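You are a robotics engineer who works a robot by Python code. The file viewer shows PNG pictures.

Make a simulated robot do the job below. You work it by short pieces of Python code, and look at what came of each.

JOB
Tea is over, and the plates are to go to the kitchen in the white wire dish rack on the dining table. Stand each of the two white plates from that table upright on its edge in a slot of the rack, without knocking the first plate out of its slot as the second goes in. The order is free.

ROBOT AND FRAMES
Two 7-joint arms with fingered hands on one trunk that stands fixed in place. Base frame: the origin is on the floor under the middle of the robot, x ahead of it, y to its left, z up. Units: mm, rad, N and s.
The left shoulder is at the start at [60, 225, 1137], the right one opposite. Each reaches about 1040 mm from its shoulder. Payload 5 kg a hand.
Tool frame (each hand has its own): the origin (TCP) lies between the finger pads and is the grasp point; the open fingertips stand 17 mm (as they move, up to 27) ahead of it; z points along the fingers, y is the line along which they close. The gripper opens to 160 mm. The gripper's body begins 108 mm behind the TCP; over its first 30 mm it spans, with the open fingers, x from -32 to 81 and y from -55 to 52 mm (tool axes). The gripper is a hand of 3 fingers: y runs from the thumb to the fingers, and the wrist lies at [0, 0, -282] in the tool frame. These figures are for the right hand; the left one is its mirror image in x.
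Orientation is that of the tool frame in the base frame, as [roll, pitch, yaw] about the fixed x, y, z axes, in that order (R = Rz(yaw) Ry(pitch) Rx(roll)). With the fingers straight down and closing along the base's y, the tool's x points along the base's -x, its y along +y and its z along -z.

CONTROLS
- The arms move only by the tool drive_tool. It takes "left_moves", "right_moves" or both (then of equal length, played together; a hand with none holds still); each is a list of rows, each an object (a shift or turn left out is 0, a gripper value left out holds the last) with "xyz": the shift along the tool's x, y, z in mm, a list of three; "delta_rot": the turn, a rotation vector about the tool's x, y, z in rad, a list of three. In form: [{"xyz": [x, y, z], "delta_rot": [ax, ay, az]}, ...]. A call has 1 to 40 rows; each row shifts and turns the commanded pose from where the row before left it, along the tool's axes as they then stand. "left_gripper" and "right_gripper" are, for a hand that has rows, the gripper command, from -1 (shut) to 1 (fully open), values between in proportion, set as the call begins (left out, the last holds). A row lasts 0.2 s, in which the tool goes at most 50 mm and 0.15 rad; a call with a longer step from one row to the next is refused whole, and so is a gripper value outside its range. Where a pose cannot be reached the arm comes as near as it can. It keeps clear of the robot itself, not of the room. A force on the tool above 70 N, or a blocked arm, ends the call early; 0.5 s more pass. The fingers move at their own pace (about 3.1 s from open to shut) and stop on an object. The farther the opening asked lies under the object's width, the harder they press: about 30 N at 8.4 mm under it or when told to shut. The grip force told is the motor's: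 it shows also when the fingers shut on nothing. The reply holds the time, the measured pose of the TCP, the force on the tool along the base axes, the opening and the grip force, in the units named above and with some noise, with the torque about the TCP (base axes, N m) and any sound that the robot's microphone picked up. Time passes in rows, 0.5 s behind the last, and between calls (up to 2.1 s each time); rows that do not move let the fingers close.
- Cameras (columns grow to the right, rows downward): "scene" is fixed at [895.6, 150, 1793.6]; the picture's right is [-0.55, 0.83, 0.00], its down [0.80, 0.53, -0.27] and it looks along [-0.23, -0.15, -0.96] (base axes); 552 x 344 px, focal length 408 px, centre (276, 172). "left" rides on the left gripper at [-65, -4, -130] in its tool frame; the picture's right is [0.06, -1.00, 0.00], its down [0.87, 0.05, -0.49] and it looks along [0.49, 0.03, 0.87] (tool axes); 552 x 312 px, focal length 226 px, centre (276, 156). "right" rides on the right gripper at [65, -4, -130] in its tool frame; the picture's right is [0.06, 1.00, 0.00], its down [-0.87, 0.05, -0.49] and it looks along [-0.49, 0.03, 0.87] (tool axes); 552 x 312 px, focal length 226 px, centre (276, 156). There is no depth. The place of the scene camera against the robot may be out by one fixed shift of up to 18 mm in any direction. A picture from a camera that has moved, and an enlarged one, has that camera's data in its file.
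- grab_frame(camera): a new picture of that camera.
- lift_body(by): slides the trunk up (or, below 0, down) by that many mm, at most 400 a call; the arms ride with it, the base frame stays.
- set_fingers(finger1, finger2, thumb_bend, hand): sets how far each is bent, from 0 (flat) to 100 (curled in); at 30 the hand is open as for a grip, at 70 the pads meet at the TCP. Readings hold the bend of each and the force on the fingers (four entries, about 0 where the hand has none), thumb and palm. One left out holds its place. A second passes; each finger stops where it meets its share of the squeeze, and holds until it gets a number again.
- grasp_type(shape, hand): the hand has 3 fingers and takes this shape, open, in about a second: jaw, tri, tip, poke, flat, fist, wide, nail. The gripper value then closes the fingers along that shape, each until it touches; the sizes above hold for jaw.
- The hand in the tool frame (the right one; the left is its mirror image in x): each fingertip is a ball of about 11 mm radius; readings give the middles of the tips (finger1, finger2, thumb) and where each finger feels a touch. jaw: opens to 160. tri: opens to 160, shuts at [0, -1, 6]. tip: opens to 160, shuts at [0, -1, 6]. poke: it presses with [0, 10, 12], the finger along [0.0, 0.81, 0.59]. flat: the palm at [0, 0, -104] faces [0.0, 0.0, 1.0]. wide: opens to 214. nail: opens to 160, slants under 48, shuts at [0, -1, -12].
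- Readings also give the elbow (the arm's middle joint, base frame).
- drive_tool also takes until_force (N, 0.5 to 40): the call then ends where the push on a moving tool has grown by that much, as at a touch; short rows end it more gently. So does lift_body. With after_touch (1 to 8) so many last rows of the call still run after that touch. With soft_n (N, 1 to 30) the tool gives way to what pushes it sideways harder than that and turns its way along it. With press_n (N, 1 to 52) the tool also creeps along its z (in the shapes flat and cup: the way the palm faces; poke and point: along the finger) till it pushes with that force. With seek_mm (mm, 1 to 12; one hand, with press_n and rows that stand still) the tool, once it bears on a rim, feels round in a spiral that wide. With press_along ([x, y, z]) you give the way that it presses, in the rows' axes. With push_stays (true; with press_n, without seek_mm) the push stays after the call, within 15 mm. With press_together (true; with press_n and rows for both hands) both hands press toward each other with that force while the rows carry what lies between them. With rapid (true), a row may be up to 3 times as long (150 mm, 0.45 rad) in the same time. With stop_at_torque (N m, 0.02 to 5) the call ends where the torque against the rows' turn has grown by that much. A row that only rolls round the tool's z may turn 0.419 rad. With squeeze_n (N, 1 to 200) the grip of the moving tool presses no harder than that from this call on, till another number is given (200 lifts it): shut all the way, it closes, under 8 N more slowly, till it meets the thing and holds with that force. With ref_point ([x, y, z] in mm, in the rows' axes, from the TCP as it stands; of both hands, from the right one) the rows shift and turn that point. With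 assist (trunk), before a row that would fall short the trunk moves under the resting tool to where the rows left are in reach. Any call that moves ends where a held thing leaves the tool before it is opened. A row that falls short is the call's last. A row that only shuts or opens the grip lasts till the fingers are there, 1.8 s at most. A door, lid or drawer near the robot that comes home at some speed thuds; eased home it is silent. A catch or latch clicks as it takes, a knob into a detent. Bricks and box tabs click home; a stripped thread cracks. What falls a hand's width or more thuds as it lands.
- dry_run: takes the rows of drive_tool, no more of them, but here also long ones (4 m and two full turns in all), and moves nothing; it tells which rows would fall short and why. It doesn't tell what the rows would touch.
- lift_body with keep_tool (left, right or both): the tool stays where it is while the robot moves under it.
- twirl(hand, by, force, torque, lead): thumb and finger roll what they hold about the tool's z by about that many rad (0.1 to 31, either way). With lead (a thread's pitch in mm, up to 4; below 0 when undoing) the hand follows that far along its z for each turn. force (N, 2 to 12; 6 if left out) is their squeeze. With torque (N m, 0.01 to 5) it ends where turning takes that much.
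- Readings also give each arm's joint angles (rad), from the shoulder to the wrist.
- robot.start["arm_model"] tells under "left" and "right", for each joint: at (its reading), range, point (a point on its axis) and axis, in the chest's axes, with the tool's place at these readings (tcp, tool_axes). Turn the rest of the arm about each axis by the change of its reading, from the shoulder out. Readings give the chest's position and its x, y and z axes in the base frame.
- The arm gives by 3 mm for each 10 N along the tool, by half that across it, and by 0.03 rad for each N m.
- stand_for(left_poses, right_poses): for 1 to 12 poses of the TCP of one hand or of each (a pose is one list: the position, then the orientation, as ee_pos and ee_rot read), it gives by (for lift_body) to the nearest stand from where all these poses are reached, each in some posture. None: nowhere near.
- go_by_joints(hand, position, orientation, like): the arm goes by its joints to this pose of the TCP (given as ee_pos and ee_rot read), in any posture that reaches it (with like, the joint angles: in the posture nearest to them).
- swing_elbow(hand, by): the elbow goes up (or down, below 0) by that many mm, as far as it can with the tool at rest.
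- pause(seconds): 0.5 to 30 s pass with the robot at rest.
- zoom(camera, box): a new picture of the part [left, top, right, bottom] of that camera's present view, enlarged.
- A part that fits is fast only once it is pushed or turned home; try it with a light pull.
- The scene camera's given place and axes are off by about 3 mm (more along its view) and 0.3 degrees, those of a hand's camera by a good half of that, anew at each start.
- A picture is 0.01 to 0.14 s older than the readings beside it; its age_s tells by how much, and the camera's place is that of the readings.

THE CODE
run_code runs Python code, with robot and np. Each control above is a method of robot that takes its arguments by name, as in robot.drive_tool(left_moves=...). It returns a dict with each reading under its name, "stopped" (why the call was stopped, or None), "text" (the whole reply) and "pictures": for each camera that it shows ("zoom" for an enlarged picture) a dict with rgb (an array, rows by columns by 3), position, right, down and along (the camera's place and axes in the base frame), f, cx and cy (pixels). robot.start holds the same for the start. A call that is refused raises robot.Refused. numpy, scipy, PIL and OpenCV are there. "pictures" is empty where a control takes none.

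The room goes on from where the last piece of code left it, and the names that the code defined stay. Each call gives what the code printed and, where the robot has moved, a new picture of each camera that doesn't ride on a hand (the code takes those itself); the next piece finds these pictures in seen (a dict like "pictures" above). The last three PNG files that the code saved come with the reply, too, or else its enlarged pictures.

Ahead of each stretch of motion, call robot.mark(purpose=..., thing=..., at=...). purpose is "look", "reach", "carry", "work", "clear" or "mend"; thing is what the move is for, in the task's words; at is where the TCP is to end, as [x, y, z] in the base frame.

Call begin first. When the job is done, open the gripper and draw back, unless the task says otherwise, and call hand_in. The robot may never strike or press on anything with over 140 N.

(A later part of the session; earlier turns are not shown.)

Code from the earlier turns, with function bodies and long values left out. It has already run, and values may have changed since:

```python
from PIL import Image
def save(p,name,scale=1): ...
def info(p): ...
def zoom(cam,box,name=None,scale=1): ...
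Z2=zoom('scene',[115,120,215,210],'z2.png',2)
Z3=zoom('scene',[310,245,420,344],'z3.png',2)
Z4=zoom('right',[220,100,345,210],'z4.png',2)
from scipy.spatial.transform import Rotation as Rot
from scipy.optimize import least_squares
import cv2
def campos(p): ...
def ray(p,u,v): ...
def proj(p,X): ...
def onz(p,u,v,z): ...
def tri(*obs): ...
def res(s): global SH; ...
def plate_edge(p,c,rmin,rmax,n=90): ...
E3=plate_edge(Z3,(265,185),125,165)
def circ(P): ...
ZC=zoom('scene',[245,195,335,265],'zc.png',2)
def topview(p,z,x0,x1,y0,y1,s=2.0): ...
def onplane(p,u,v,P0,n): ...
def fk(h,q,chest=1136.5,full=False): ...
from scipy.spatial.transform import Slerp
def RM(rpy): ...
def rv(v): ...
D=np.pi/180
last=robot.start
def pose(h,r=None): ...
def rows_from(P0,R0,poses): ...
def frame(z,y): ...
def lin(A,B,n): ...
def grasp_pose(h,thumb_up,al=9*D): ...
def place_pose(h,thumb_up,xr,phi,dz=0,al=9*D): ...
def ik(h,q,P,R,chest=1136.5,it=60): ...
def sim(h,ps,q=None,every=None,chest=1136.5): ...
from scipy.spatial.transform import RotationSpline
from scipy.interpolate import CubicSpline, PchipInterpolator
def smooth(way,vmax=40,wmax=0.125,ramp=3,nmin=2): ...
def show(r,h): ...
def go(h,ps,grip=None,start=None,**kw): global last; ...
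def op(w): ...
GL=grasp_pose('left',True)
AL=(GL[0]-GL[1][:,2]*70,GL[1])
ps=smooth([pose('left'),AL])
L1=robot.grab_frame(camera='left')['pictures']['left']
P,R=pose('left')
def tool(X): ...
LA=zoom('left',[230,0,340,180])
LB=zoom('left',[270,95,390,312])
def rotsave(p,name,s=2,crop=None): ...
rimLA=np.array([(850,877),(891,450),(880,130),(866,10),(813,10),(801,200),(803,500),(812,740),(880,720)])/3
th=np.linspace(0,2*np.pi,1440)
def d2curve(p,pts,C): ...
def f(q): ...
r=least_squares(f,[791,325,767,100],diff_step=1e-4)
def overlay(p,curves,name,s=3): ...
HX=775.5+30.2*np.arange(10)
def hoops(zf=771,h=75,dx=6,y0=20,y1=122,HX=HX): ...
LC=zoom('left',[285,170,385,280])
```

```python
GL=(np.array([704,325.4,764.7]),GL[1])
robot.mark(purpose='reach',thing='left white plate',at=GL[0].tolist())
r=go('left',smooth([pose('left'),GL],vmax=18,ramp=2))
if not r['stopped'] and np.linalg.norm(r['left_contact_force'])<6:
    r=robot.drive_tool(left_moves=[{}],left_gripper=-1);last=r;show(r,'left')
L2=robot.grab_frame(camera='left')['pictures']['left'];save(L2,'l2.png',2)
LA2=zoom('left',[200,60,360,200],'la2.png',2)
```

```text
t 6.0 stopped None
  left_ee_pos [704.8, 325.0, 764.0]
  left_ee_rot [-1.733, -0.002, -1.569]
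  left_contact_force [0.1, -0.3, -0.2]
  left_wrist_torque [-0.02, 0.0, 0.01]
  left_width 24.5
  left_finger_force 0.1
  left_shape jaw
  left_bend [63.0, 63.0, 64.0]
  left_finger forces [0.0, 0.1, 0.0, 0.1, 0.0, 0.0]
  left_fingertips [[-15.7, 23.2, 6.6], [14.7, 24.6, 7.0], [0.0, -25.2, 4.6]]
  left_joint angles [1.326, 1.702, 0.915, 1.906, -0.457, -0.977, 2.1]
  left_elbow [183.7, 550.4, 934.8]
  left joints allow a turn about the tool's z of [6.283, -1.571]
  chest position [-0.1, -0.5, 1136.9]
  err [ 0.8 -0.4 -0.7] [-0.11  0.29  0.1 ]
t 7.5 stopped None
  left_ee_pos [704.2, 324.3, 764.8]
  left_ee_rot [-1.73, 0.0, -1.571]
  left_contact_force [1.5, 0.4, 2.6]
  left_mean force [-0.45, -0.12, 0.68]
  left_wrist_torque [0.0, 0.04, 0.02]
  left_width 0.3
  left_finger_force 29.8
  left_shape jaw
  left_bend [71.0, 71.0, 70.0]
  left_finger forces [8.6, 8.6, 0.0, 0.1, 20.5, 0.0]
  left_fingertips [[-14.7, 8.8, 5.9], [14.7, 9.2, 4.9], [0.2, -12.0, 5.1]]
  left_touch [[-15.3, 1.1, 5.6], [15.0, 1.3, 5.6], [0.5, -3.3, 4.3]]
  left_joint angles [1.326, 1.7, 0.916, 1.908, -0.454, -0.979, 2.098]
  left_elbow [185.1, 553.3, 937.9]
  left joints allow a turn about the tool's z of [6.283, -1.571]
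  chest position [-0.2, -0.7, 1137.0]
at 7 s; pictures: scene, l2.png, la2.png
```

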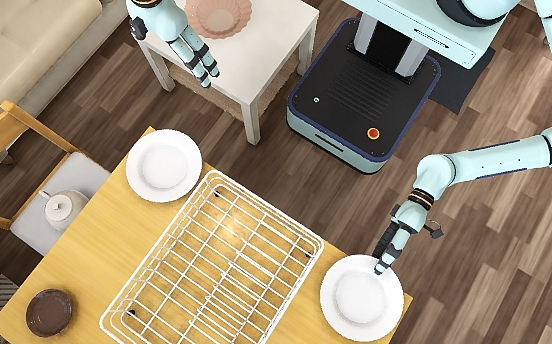

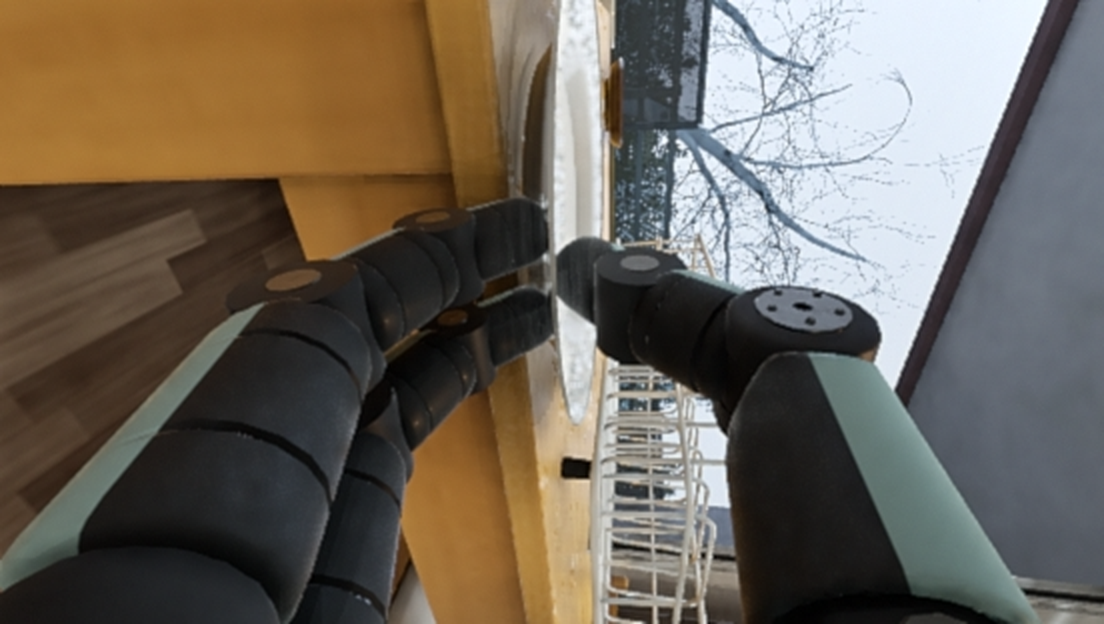

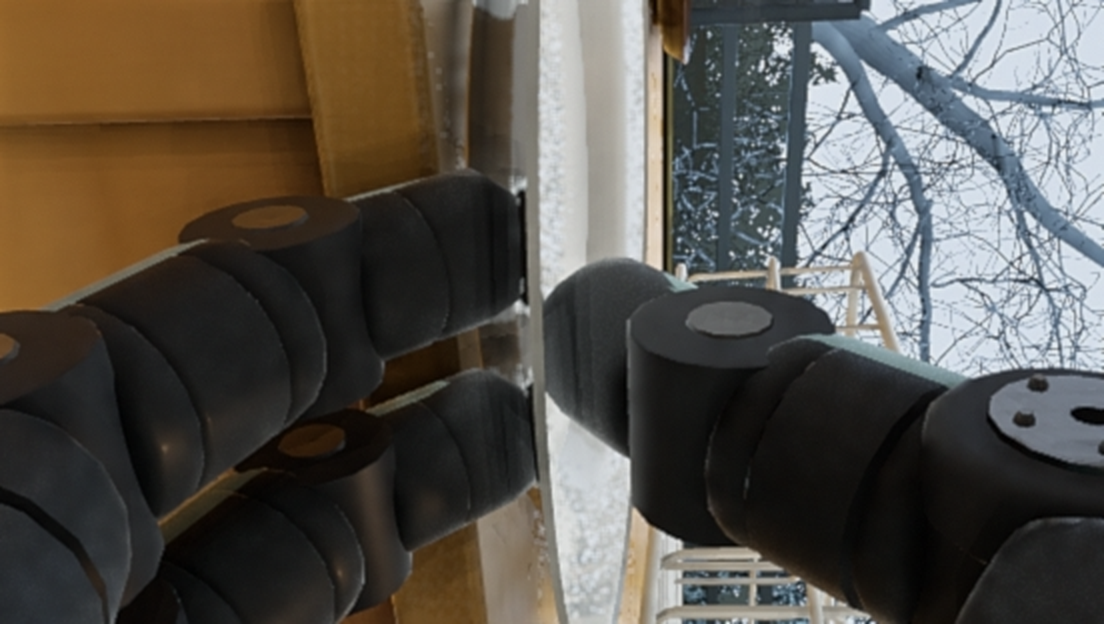

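```python
P,R=pose('left');T=(P+[0,0,30],R)
robot.mark(purpose='carry',thing='left white plate',at=T[0].tolist())
r=go('left',smooth([(P,R),T],vmax=8,ramp=2))
L3=robot.grab_frame(camera='left')['pictures']['left'];save(L3,'l3.png',2)
SB=zoom('scene',[310,240,420,344],'sb.png',2)
```

```text
t 9.0 stopped None
  left_ee_pos [705.5, 324.7, 792.9]
  left_ee_rot [-1.732, -0.003, -1.57]
  left_contact_force [0.1, 1.0, -2.6]
  left_wrist_torque [-0.02, 0.23, -0.01]
  left_width 0.3
  left_finger_force 30.4
  left_shape jaw
  left_bend [71.0, 71.0, 70.0]
  left_finger forces [15.9, 15.8, 0.0, 0.0, 29.4, 0.0]
  left_fingertips [[-15.3, 8.2, 5.4], [14.8, 8.1, 4.8], [0.2, -12.0, 5.1]]
  left_touch [[-14.5, 1.8, 6.9], [14.7, 1.4, 7.2], [0.0, -3.4, 1.9]]
  left_joint angles [1.321, 1.648, 0.939, 1.976, -0.365, -1.012, 2.07]
  left_elbow [187.1, 563.7, 956.5]
  left joints allow a turn about the tool's z of [6.283, -1.745]
  chest position [0.0, -0.5, 1137.1]
  err [ 1.3  0.4 -1.9] [-0.17  0.11  0.06]
at 9 s; pictures: scene, l3.png, sb.png
```

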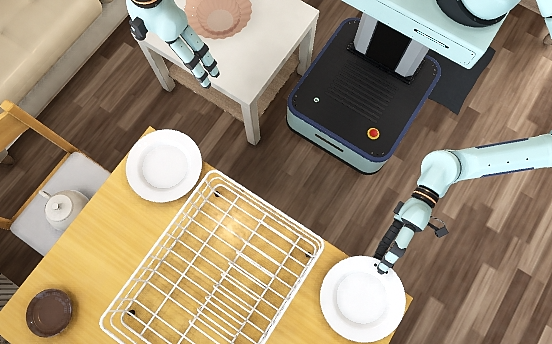

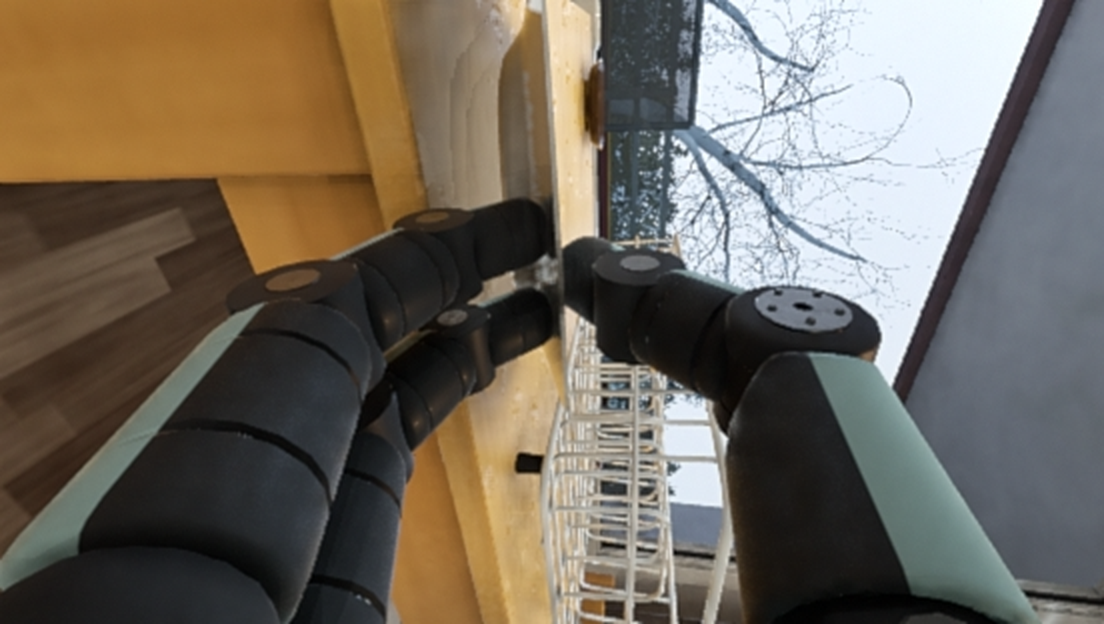

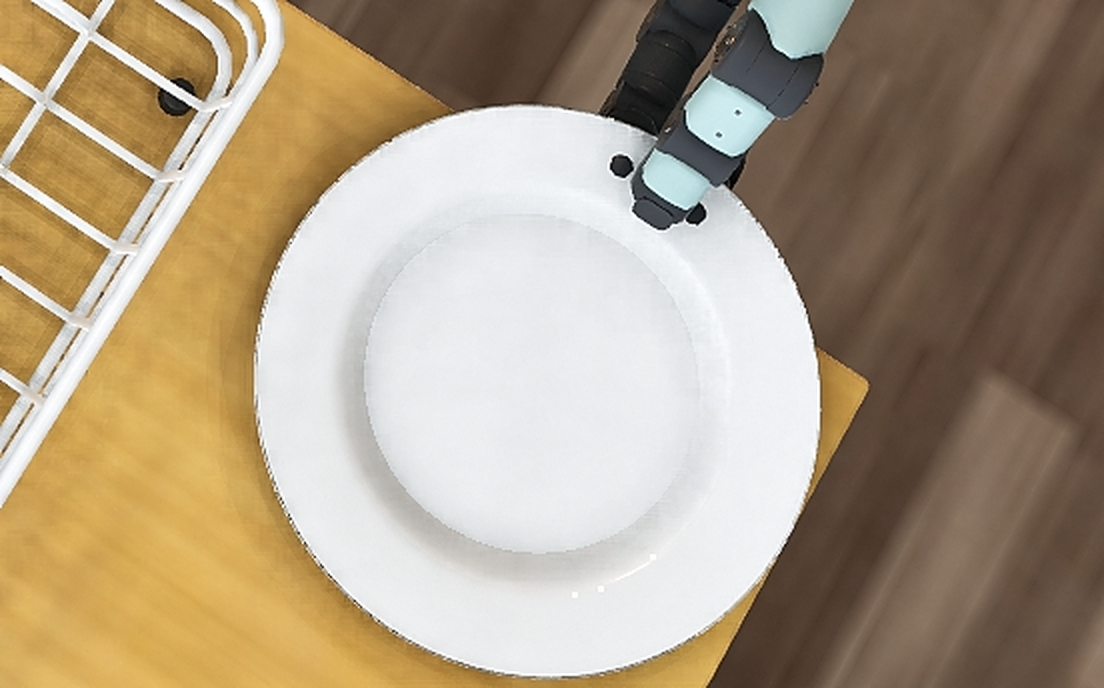

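```python
def rimcurve(c,n,r=100,off=0,m=720):
    n=np.array(n,float);n/=np.linalg.norm(n);a=np.cross(n,[0.3,0.9,0.1]);a/=np.linalg.norm(a);b=np.cross(n,a);t=np.linspace(0,2*np.pi,m)
    return np.array(c)+n*off+r*(np.outer(np.cos(t),a)+np.outer(np.sin(t),b))
def platecurves(c,n): return [(rimcurve(c,n),(255,0,0)),(rimcurve(c,n,59.5,-12.5),(0,200,0)),(rimcurve(c,n,59.5,-19),(0,0,255))]
def rimres(p,pts,c,n,r=100,off=0):
    q=proj(p,rimcurve(c,n,r,off,360));a=q[:-1];d=q[1:]-a;out=[]
    for x in np.asarray(pts,float):
        t=np.clip(((x-a)*d).sum(1)/(d*d).sum(1),0,1);e=x-a-d*t[:,None];i=np.argmin((e*e).sum(1))
        out.append(np.linalg.norm(e[i])*np.sign(d[i,0]*e[i,1]-d[i,1]*e[i,0]))
    return np.array(out)
EB=plate_edge(SB,(269,196),128,160)
EB=np.array([e for e in EB if not(295<e[0]<385 and e[1]<110)])
def f(q):
    n=[q[3],q[4],1]
    return np.r_[rimres(SB,EB,q[:3],n)*0.5,2*rimres(L3,np.array([(547,10),(552,120),(557,220),(563,340)])/2,q[:3],n)]
r=least_squares(f,[790,325,785,0.2,0],loss='soft_l1');print(r.x,np.std(r.fun),r.fun[-4:])
c=r.x[:3];n=np.array([r.x[3],r.x[4],1]);n/=np.linalg.norm(n)
P,R=pose('left');print('in tool',R.T@(c-P),R.T@n,'foot low',rimcurve(c,n,59.5,-19)[:,2].min())
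overlay(L3,platecurves(c,n),'o1.png',2)
LA3=zoom('left',[200,0,340,100],'la3.png',2)
```

```text
[794.75 325.17 778.39   0.19  -0.01] 0.233606508905047 [-0.85  0.58  0.56 -0.5 ]
in tool [-0.45 -0.   90.43] [ 0.02 -1.    0.03] foot low 748.3656279691186
at 9 s; pictures: o1.png, la3.png
```

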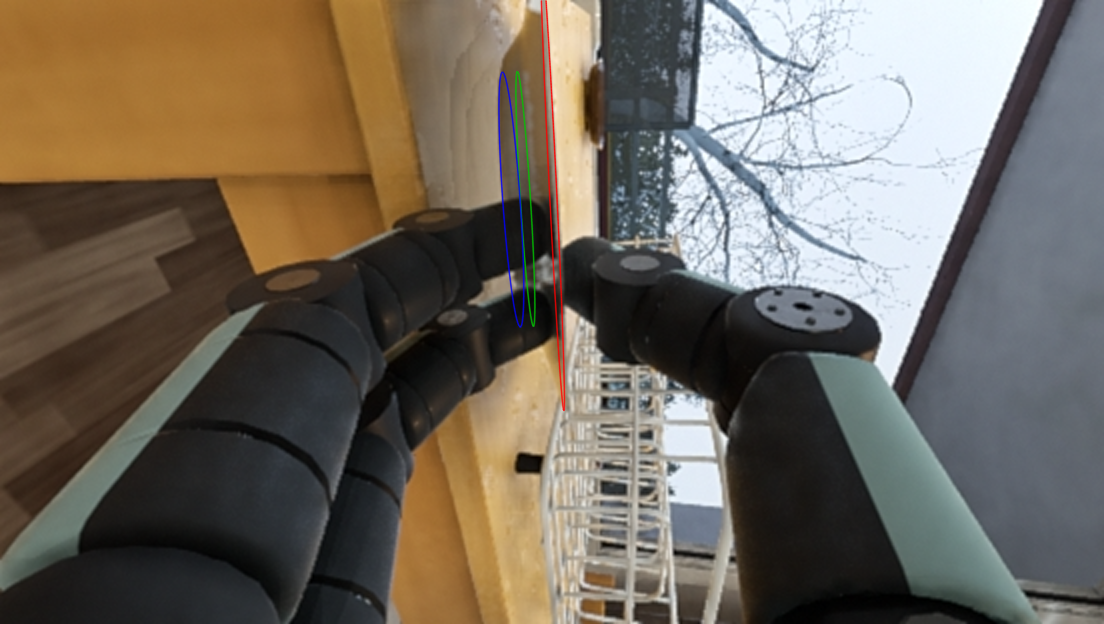

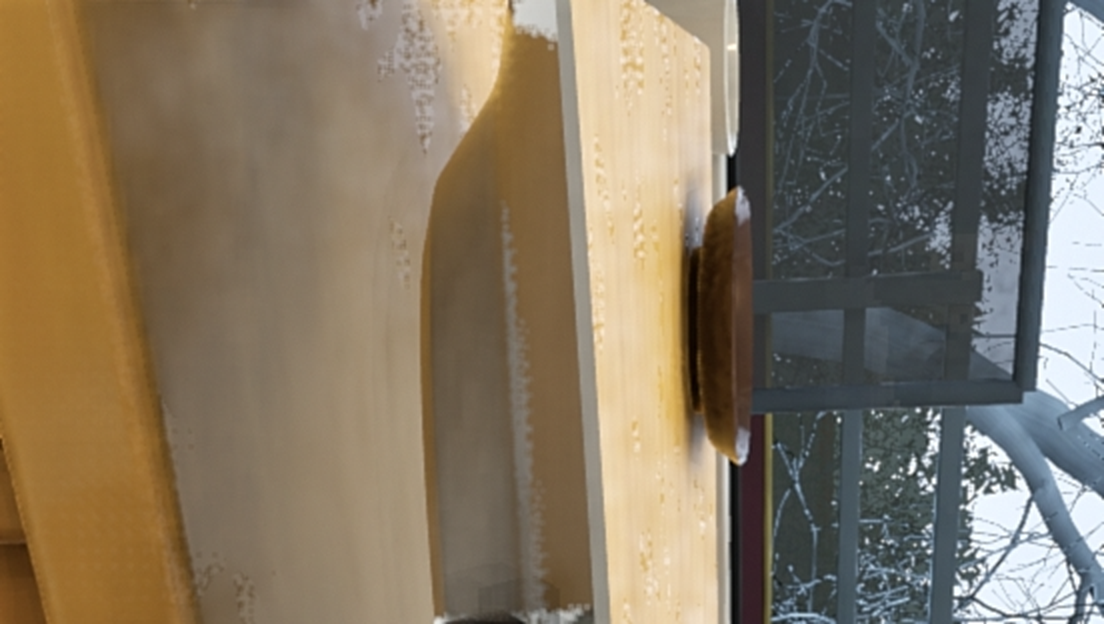

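```python
P,R=pose('left');T=(P+[-3,0,65],R)
robot.mark(purpose='carry',thing='left white plate',at=T[0].tolist())
r=go('left',smooth([(P,R),T],vmax=15,ramp=2))
L4=robot.grab_frame(camera='left')['pictures']['left'];save(L4,'l4.png',2)
SB=zoom('scene',[315,230,435,344],'sb.png',2)
```

```text
t 10.6 stopped None
  left_ee_pos [702.4, 324.4, 857.9]
  left_ee_rot [-1.736, -0.003, -1.571]
  left_contact_force [0.4, 0.1, -2.7]
  left_wrist_torque [0.01, 0.24, 0.0]
  left_width 0.3
  left_finger_force 30.0
  left_shape jaw
  left_bend [71.0, 71.0, 70.0]
  left_finger forces [15.8, 15.8, 0.0, 0.0, 29.2, 0.0]
  left_fingertips [[-15.3, 8.2, 5.4], [15.0, 9.1, 5.4], [0.2, -12.0, 5.1]]
  left_touch [[-14.4, 0.2, 8.3], [15.2, 0.9, 8.2], [0.7, -3.4, 1.8]]
  left_joint angles [1.318, 1.552, 1.021, 2.107, -0.178, -1.072, 1.995]
  left_elbow [192.5, 579.7, 995.1]
  left joints allow a turn about the tool's z of [6.283, -1.92]
  chest position [0.1, -0.4, 1137.1]
  err [-0.1 -0.3  0. ] [-0.    0.23 -0.06]
at 11 s; pictures: scene, l4.png, sb.png
```

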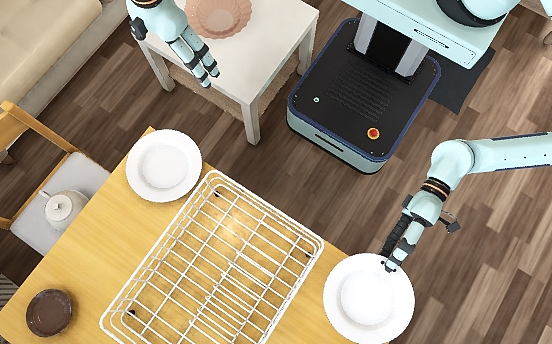

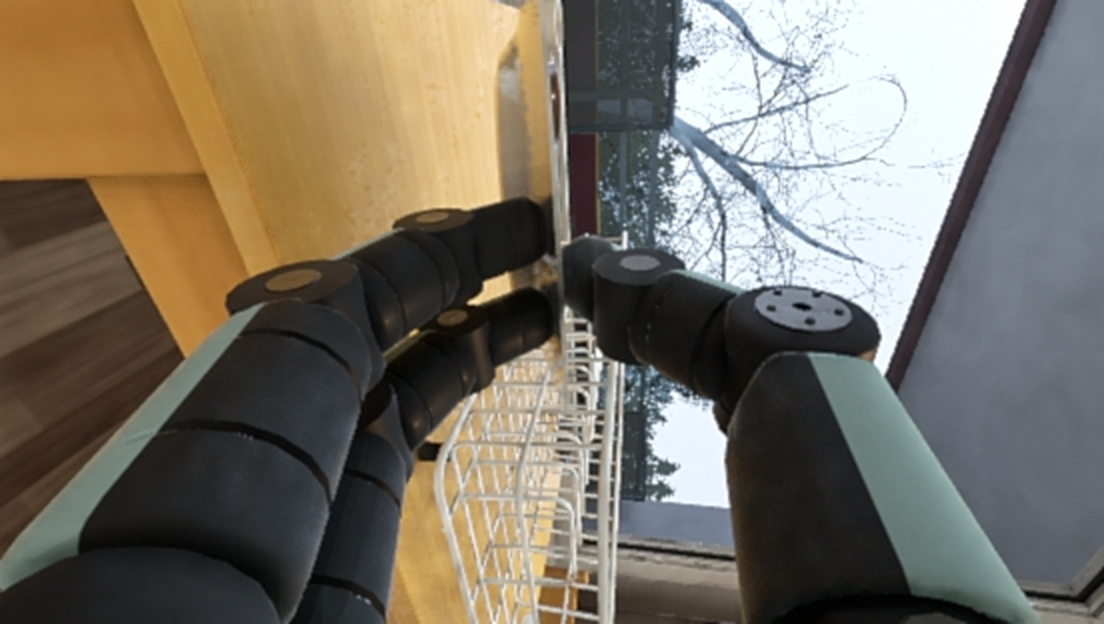

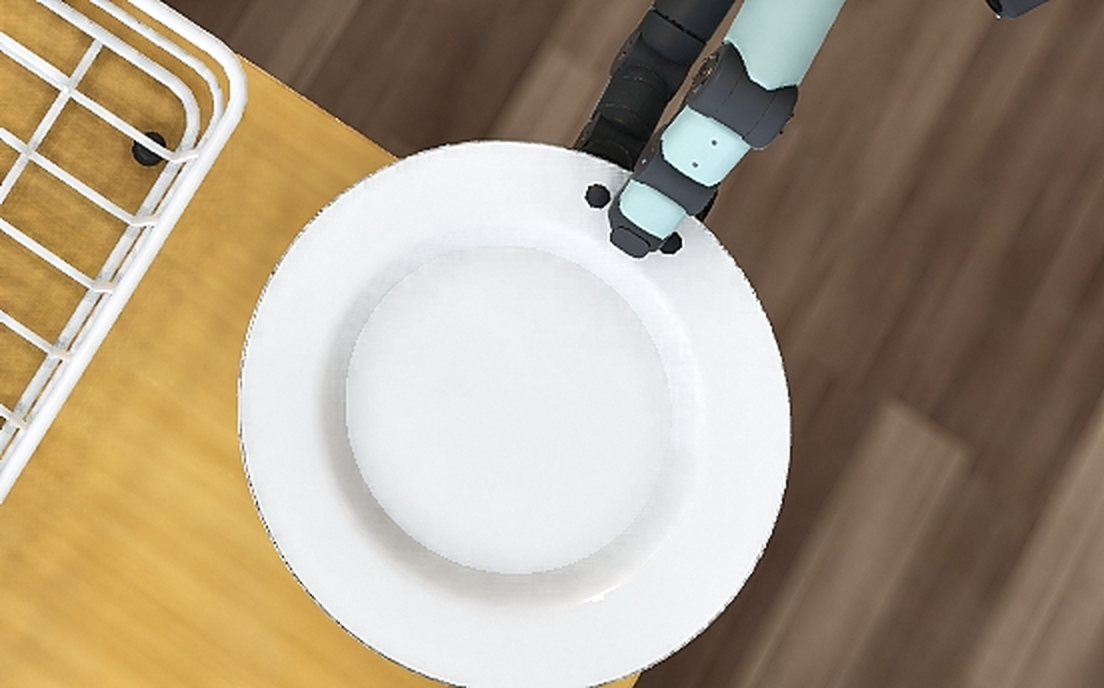

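```python
def Rplace(h,phi,beta,tu=True):
    s=1 if h=='left' else -1
    u=np.array([0,s*np.sin(phi),np.cos(phi)])
    return frame(-u*np.cos(beta)+np.array([1,0,0])*np.sin(beta),[1 if tu else -1,0,0])
def Raer(az,el,roll):
    z=np.array([np.cos(el)*np.cos(az),np.cos(el)*np.sin(az),-np.sin(el)])
    return frame(z,[0,0,-1])@rv([0,0,roll])
def aer(R):
    z=R[:,2];az=np.arctan2(z[1],z[0]);el=-np.arcsin(z[2]);M=Raer(az,el,0).T@R
    return np.array([az,el,np.arctan2(M[1,0],M[0,0])])/D
cT=np.array([0,0,90.])
def byC(C,R,cT=cT): return (np.array(C,float)-R@cT,R)
R3=Rplace('left',30*D,33*D);print(aer(pose('left')[1]),aer(R3),aer(Rplace('left',30*D,10*D)))
a3=aer(R3)
way=[pose('left'),byC([790,305,915],Raer(-5*D,25*D,a3[2]*0.18*D)),byC([800,215,1000],Raer(-22*D,44*D,a3[2]*0.58*D)),byC([815,80,995],R3)]
psC=smooth(way,vmax=30,wmax=0.11,ramp=4);print(len(psC))
Q,E=sim('left',psC)
for i,(P,R) in enumerate(psC):
    if i%2==0 or i==len(psC)-1:
        rc=rimcurve(P+R@cT,R[:,1]);g=R.T@np.array([0,0,-1.])
        over=rc[rc[:,1]<195]
        print(i,P,'low',round(rc[:,2].min()),'over rack',round(over[:,2].min()) if len(over) else None,'g',g,Q[i+1],round(E[i+1],3))
print(robot.dry_run(left_moves=rows_from(*pose('left'),psC+lin(psC[-1],byC([845,71,960],Rplace('left',30*D,16*D)),3)+[byC([847,71,858],Rplace('left',30*D,9*D))]))['text'])
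```

```text
[-0.04  9.47 -0.17] [-37.59  46.58 133.33] [-70.57  58.53 106.74]
30
0 [702.59 324.11 862.94] low 829 over rack None g [0.02 0.98 0.18] [ 1.31  1.52  1.02  2.12 -0.15 -1.07  1.98] 0.0
2 [703.69 322.19 887.76] low 840 over rack None g [0.11 0.97 0.24] [ 1.26  1.38  1.03  2.16  0.01 -1.07  1.9 ] 0.0
4 [706.16 317.36 926.51] low 853 over rack None g [0.26 0.9  0.34] [ 1.18  1.14  1.03  2.2   0.25 -1.02  1.78] 0.0
6 [709.49 310.59 958.84] low 860 over rack None g [0.39 0.81 0.44] [ 1.07  0.91  0.99  2.19  0.42 -0.87  1.64] 0.0
8 [714.21 301.11 987.66] low 868 over rack None g [0.5  0.69 0.52] [ 0.95  0.72  0.9   2.15  0.53 -0.66  1.44] 0.0
10 [ 720.1   288.9  1014.84] low 880 over rack None g [0.59 0.56 0.58] [ 0.8   0.57  0.75  2.08  0.62 -0.43  1.19] 0.0
12 [ 726.53  274.72 1037.87] low 891 over rack None g [0.64 0.44 0.63] [ 0.56  0.47  0.51  2.01  0.71 -0.2   0.91] 0.0
14 [ 732.96  259.16 1054.48] low 899 over rack None g [0.68 0.31 0.67] [0.26 0.42 0.17 1.93 0.72 0.02 0.69] 0.0
16 [ 738.87  242.71 1062.26] low 902 over rack 910 g [0.7  0.18 0.69] [ 0.08  0.43 -0.02  1.87  0.59  0.15  0.6 ] 0.0
18 [ 744.09  225.11 1062.51] low 899 over rack 899 g [0.71 0.06 0.7 ] [ 0.05  0.45 -0.03  1.83  0.46  0.22  0.49] 0.0
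20 [ 749.17  205.18 1062.44] low 899 over rack 899 g [ 0.7  -0.07  0.71] [0.05 0.47 0.01 1.8  0.36 0.25 0.37] 0.0
22 [ 754.08  183.19 1062.22] low 900 over rack 900 g [ 0.68 -0.2   0.71] [0.07 0.5  0.06 1.77 0.28 0.27 0.24] 0.0
24 [ 758.8   159.38 1061.78] low 903 over rack 903 g [ 0.63 -0.31  0.71] [0.07 0.53 0.11 1.73 0.18 0.3  0.11] 0.0
26 [ 763.08  135.42 1061.07] low 905 over rack 905 g [ 0.56 -0.41  0.72] [ 0.06  0.56  0.14  1.7   0.09  0.33 -0.01] 0.0
28 [ 765.5   120.73 1060.5 ] low 907 over rack 907 g [ 0.51 -0.46  0.72] [ 0.05  0.58  0.14  1.67  0.04  0.36 -0.07] 0.0
29 [ 765.98  117.74 1060.37] low 907 over rack 907 g [ 0.5  -0.47  0.73] [ 0.04  0.59  0.15  1.66  0.02  0.36 -0.08] 0.0
every row is in reach
left fingertips at the last pose, as now bent (base frame): [[840.0, 100.0, 941.0], [841.0, 126.0, 926.0], [820.0, 112.0, 931.0]]
at 11 s; pictures: scene
```

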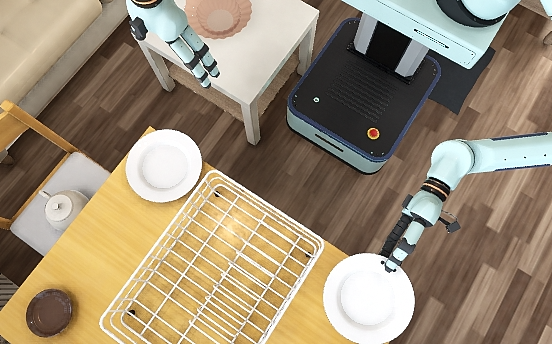

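```python
robot.mark(purpose='carry',thing='left white plate',at=psC[-1][0].tolist())
r=go('left',psC)
L5=robot.grab_frame(camera='left')['pictures']['left'];save(L5,'l5.png',2)
SB=zoom('scene',[190,170,380,344],'sb.png',2)
```

```text
t 17.2 stopped None
  left_ee_pos [763.6, 117.7, 1061.7]
  left_ee_rot [2.562, 0.523, 1.569]
  left_contact_force [0.2, -0.1, -2.1]
  left_wrist_torque [0.1, 0.04, 0.02]
  left_width 0.3
  left_finger_force 30.9
  left_shape jaw
  left_bend [70.0, 70.0, 71.0]
  left_finger forces [13.3, 14.2, 0.0, 0.0, 28.4, 0.0]
  left_fingertips [[-15.3, 10.1, 6.2], [14.9, 8.9, 6.7], [0.0, -10.2, 3.8]]
  left_touch [[-15.4, 1.3, 5.2], [15.1, 2.0, 4.5], [-0.9, -1.3, 5.2]]
  left_joint angles [0.066, 0.579, 0.18, 1.674, -0.03, 0.353, -0.035]
  left_elbow [312.2, 344.3, 1430.2]
  left joints allow a turn about the tool's z of [3.84, -4.189]
  chest position [-0.7, -0.3, 1136.3]
  err [-2.38 -0.04  1.33] [ 0.03 -0.18  0.  ]
at 17 s; pictures: scene, l5.png, sb.png
```

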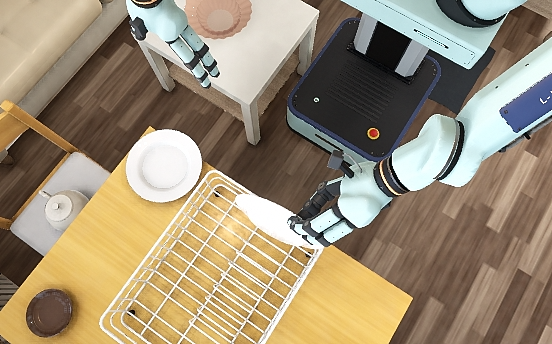

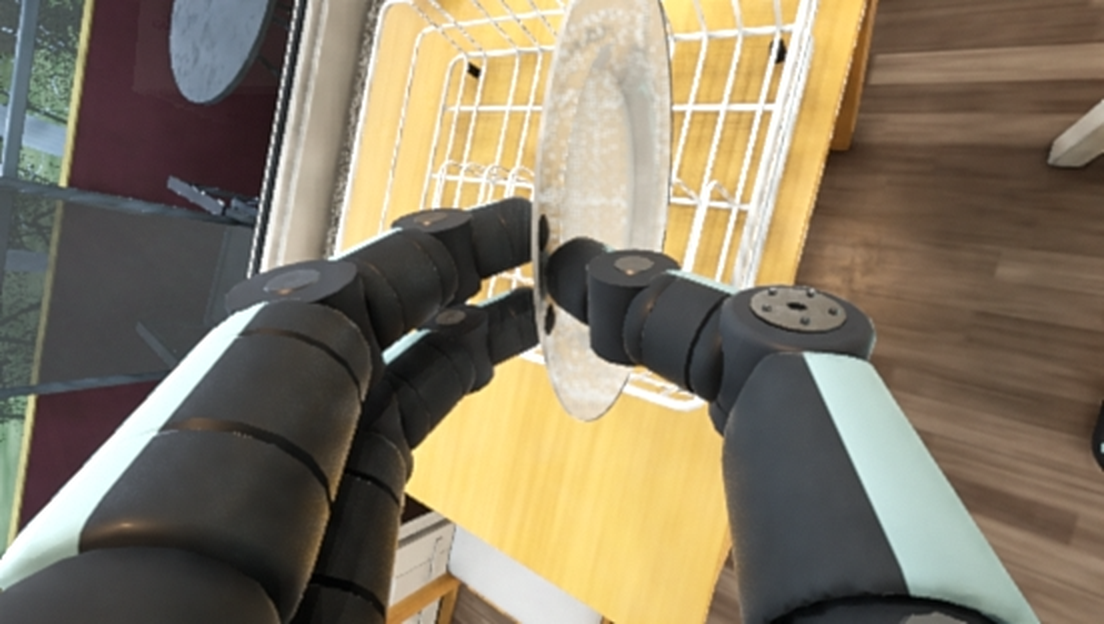

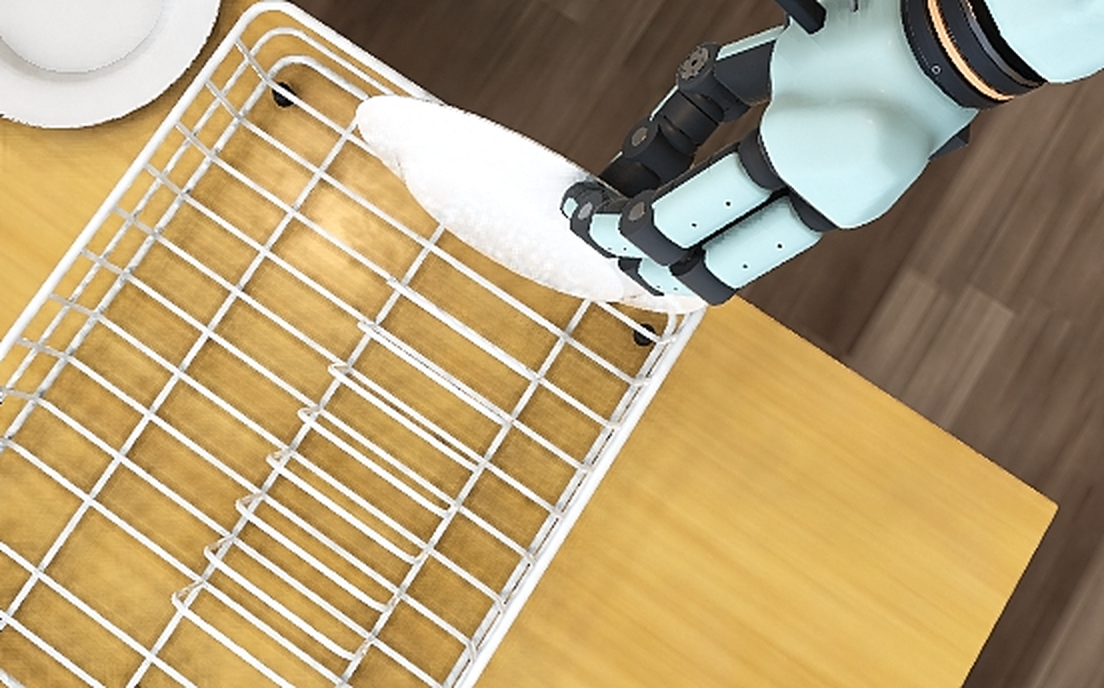

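```python
def fitplate(h,obs,c0=(0,-20,85),n0=(0,-0.3),prior=True):
    P,R=pose(h)
    def get(q):
        n=R@np.array([q[3],-1,q[4]]);return P+R@q[:3],n/np.linalg.norm(n)
    def f(q):
        c,n=get(q)
        return np.concatenate([rimres(p,pts,c,n)*np.linalg.norm(c-campos(p))/p['f']*w for p,pts,w in obs])
    r=least_squares(f,np.r_[c0,n0],loss='soft_l1')
    c,n=get(r.x);print('tool c',r.x[:3],'n',R.T@n,'rel',np.arcsin(-(R.T@n)[2])/D,'res',r.fun);print('base c',c,'n',n,'lean',np.arcsin(n[2])/D,'yaw',np.arctan2(-n[1],-n[0])/D)
    return c,n
ptsL=np.array([(570,3),(550,70),(538,150),(533,230),(537,320),(550,385),(586,420),(615,403),(628,370),(665,230),(671,120),(668,40),(660,3)])/2
ptsS=np.array([(356,118),(375,96),(430,101),(500,125),(560,156),(680,314)])/2
c,n=fitplate('left',[(L5,ptsL,1),(SB,ptsS,0.5)])
overlay(L5,platecurves(c,n)+hoops(772,76,HX=HX+1),'o1.png',3);overlay(SB,platecurves(c,n)+hoops(772,76,HX=HX+1),'o2.png',3)
```

```text
tool c [ -0.01 -10.22  87.29] n [ 0.18 -0.96  0.2 ] rel -11.57728498714841 res [-0.7  -0.35  0.42  0.53  0.22 -0.87 -0.3  -1.66  0.86  0.02  0.41 -0.95 -0.71  0.58 -0.85  5.84 13.07 16.25  4.23]
base c [802.78  78.35 993.59] n [-0.7  -0.19 -0.69] lean -43.697843680588946 yaw 15.505834324673813
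at 17 s; pictures: o1.png, o2.png
```

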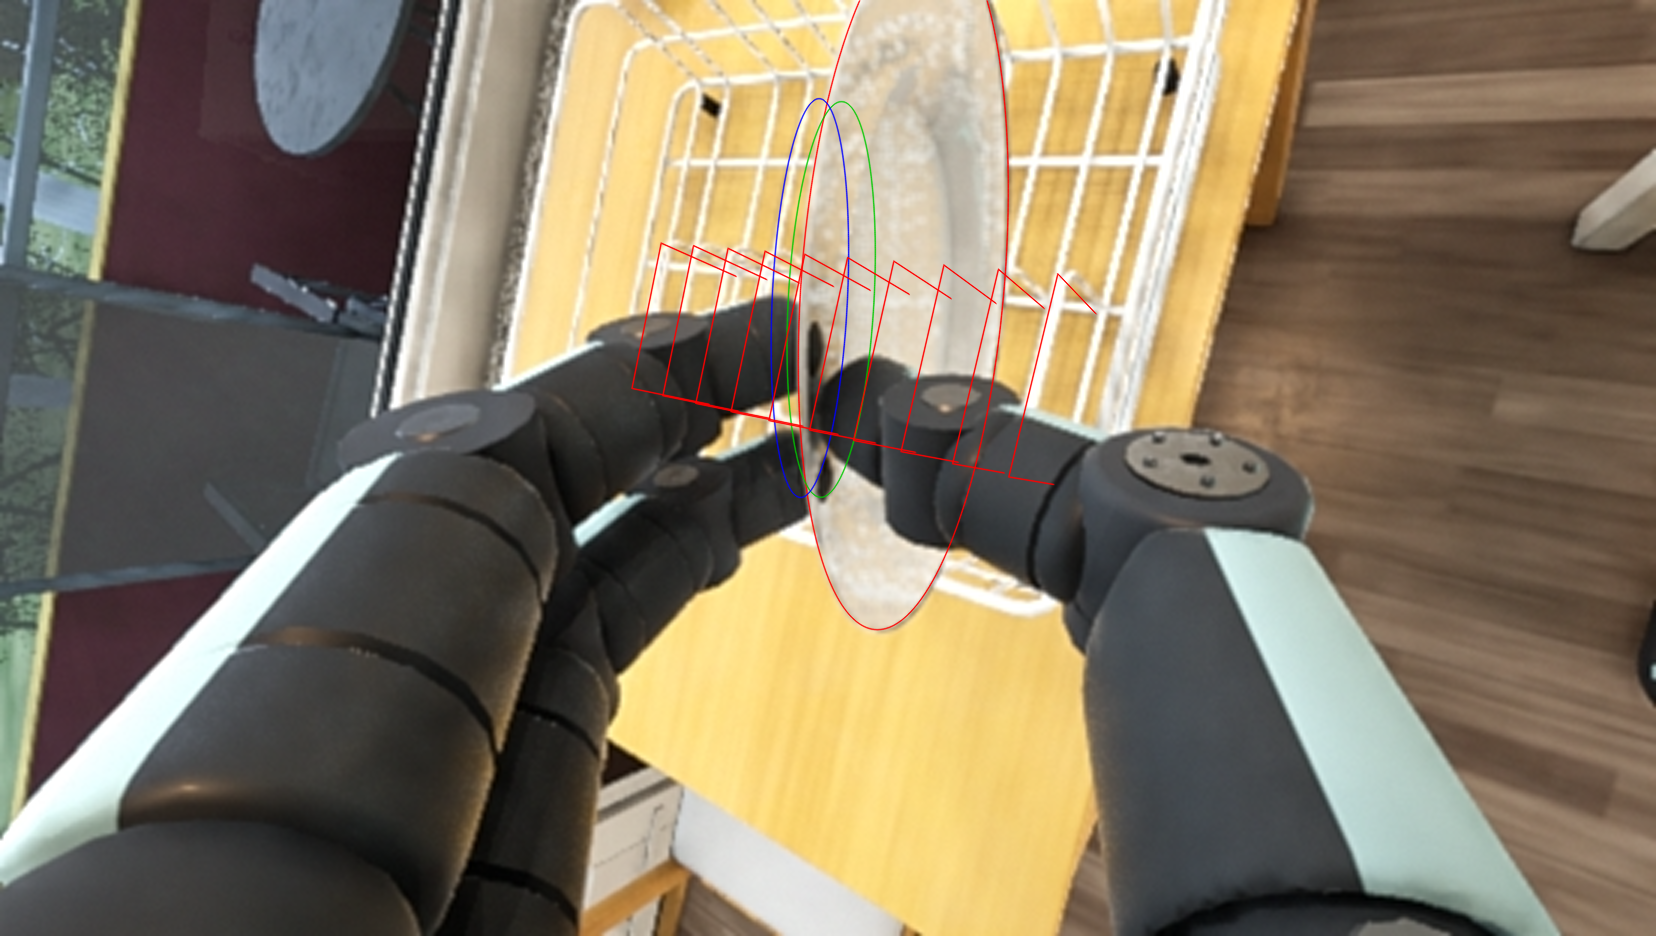

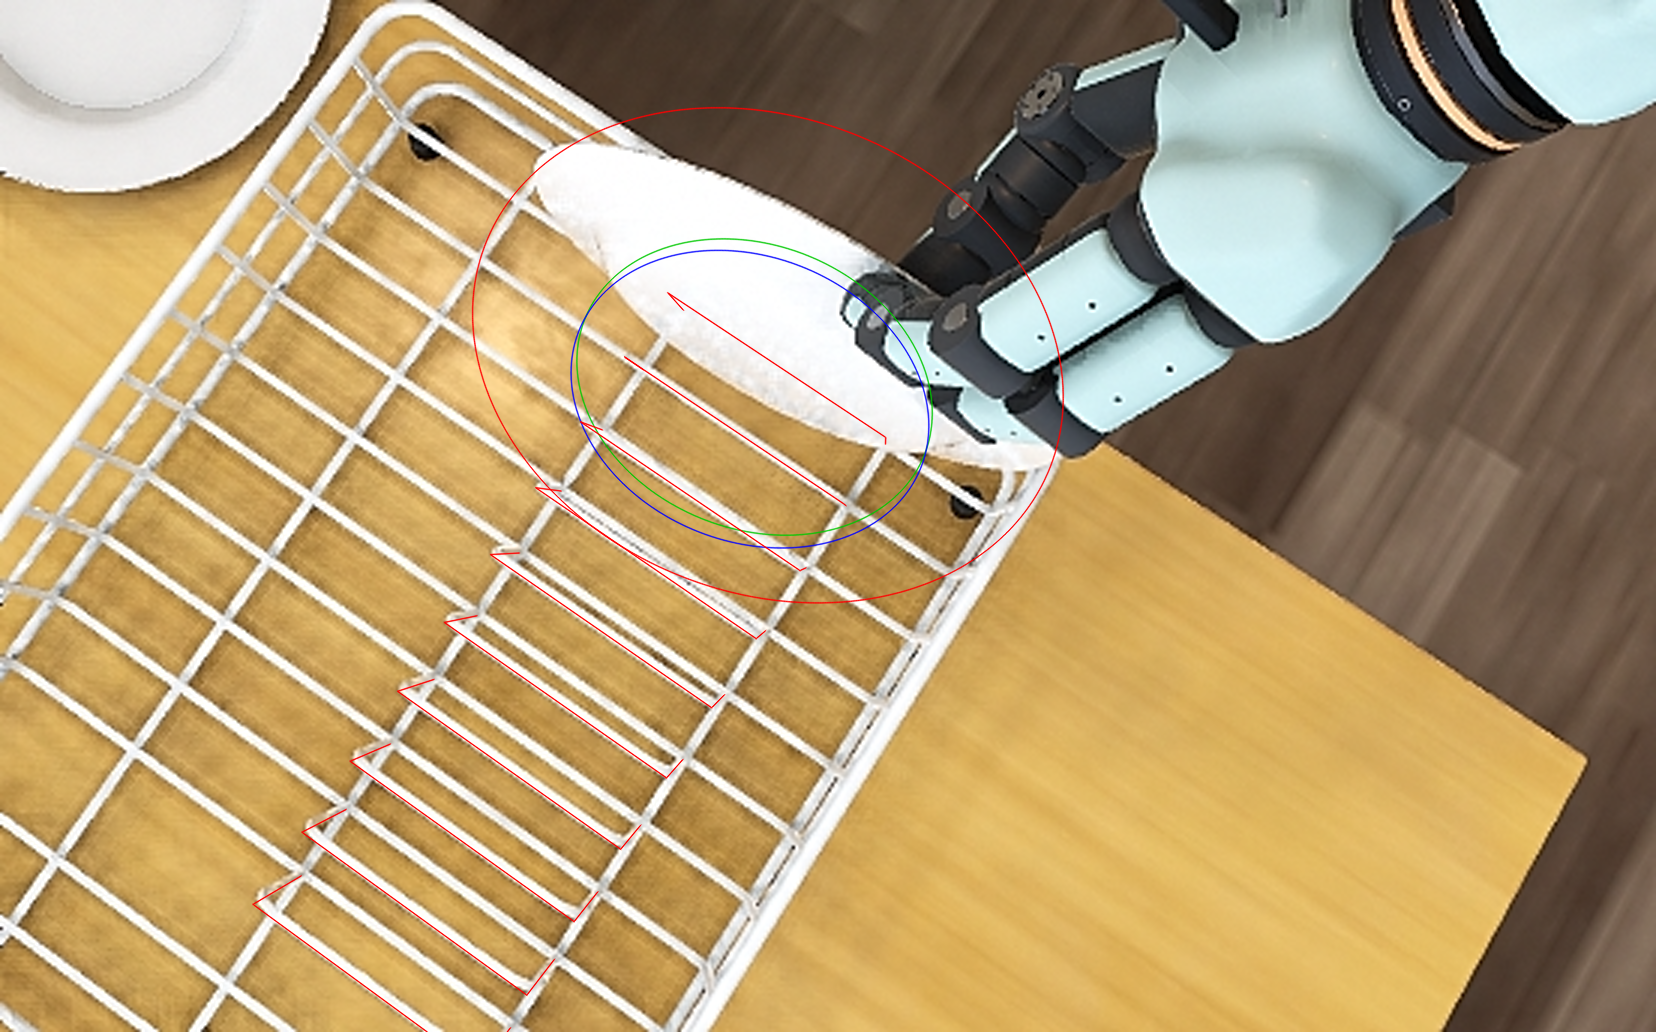

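```python
def fitplate(h,obs,rel0=(8,14,20),sgn=-1):
    P,R=pose(h)
    def get(q):
        n=R@np.array([q[3],sgn,q[4]]);return P+R@q[:3],n/np.linalg.norm(n)
    def f(q):
        c,n=get(q)
        return np.concatenate([rimres(p,pts,c,n)*np.linalg.norm(c-campos(p))/p['f']*w for p,pts,w in obs])
    rs=[least_squares(f,[0,sgn*90*np.sin(a*D),90*np.cos(a*D),0,-np.tan(a*D)],loss='soft_l1',x_scale=[1,1,1,.01,.01],bounds=([-60,-60,60,-.15,-.7],[60,60,100,.15,0.05])) for a in rel0]
    r=min(rs,key=lambda r:r.cost)
    c,n=get(r.x);print('tool c',r.x[:3],'n',np.round(R.T@n,3).tolist(),'rel',np.arcsin(-(R.T@n)[2])/D,'res',r.fun);print('base c',c,'n',n,'lean',np.arcsin(n[2])/D,'yaw',np.arctan2(-n[1],-n[0])/D)
    return c,n
c,n=fitplate('left',[(L5,ptsL,1),(SB,ptsS,0.5)])
overlay(L5,platecurves(c,n)+hoops(772,76,HX=HX+1),'o1.png',3);overlay(SB,platecurves(c,n)+hoops(772,76,HX=HX+1),'o2.png',3)
```

```text
tool c [  2.31 -37.01  83.76] n [-0.013, -0.909, -0.417] rel 24.62959654887523 res [ 0.73  0.38 -0.42 -0.58 -0.35  0.63  0.02  1.62 -0.82  0.04 -0.4   0.9   0.62 -0.5   0.96  0.54  0.01  0.03 -1.43]
base c [778.43  74.55 982.27] n [-0.99 -0.08 -0.12] lean -7.061256396394935 yaw 4.829659605983486
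at 17 s; pictures: o1.png, o2.png
```

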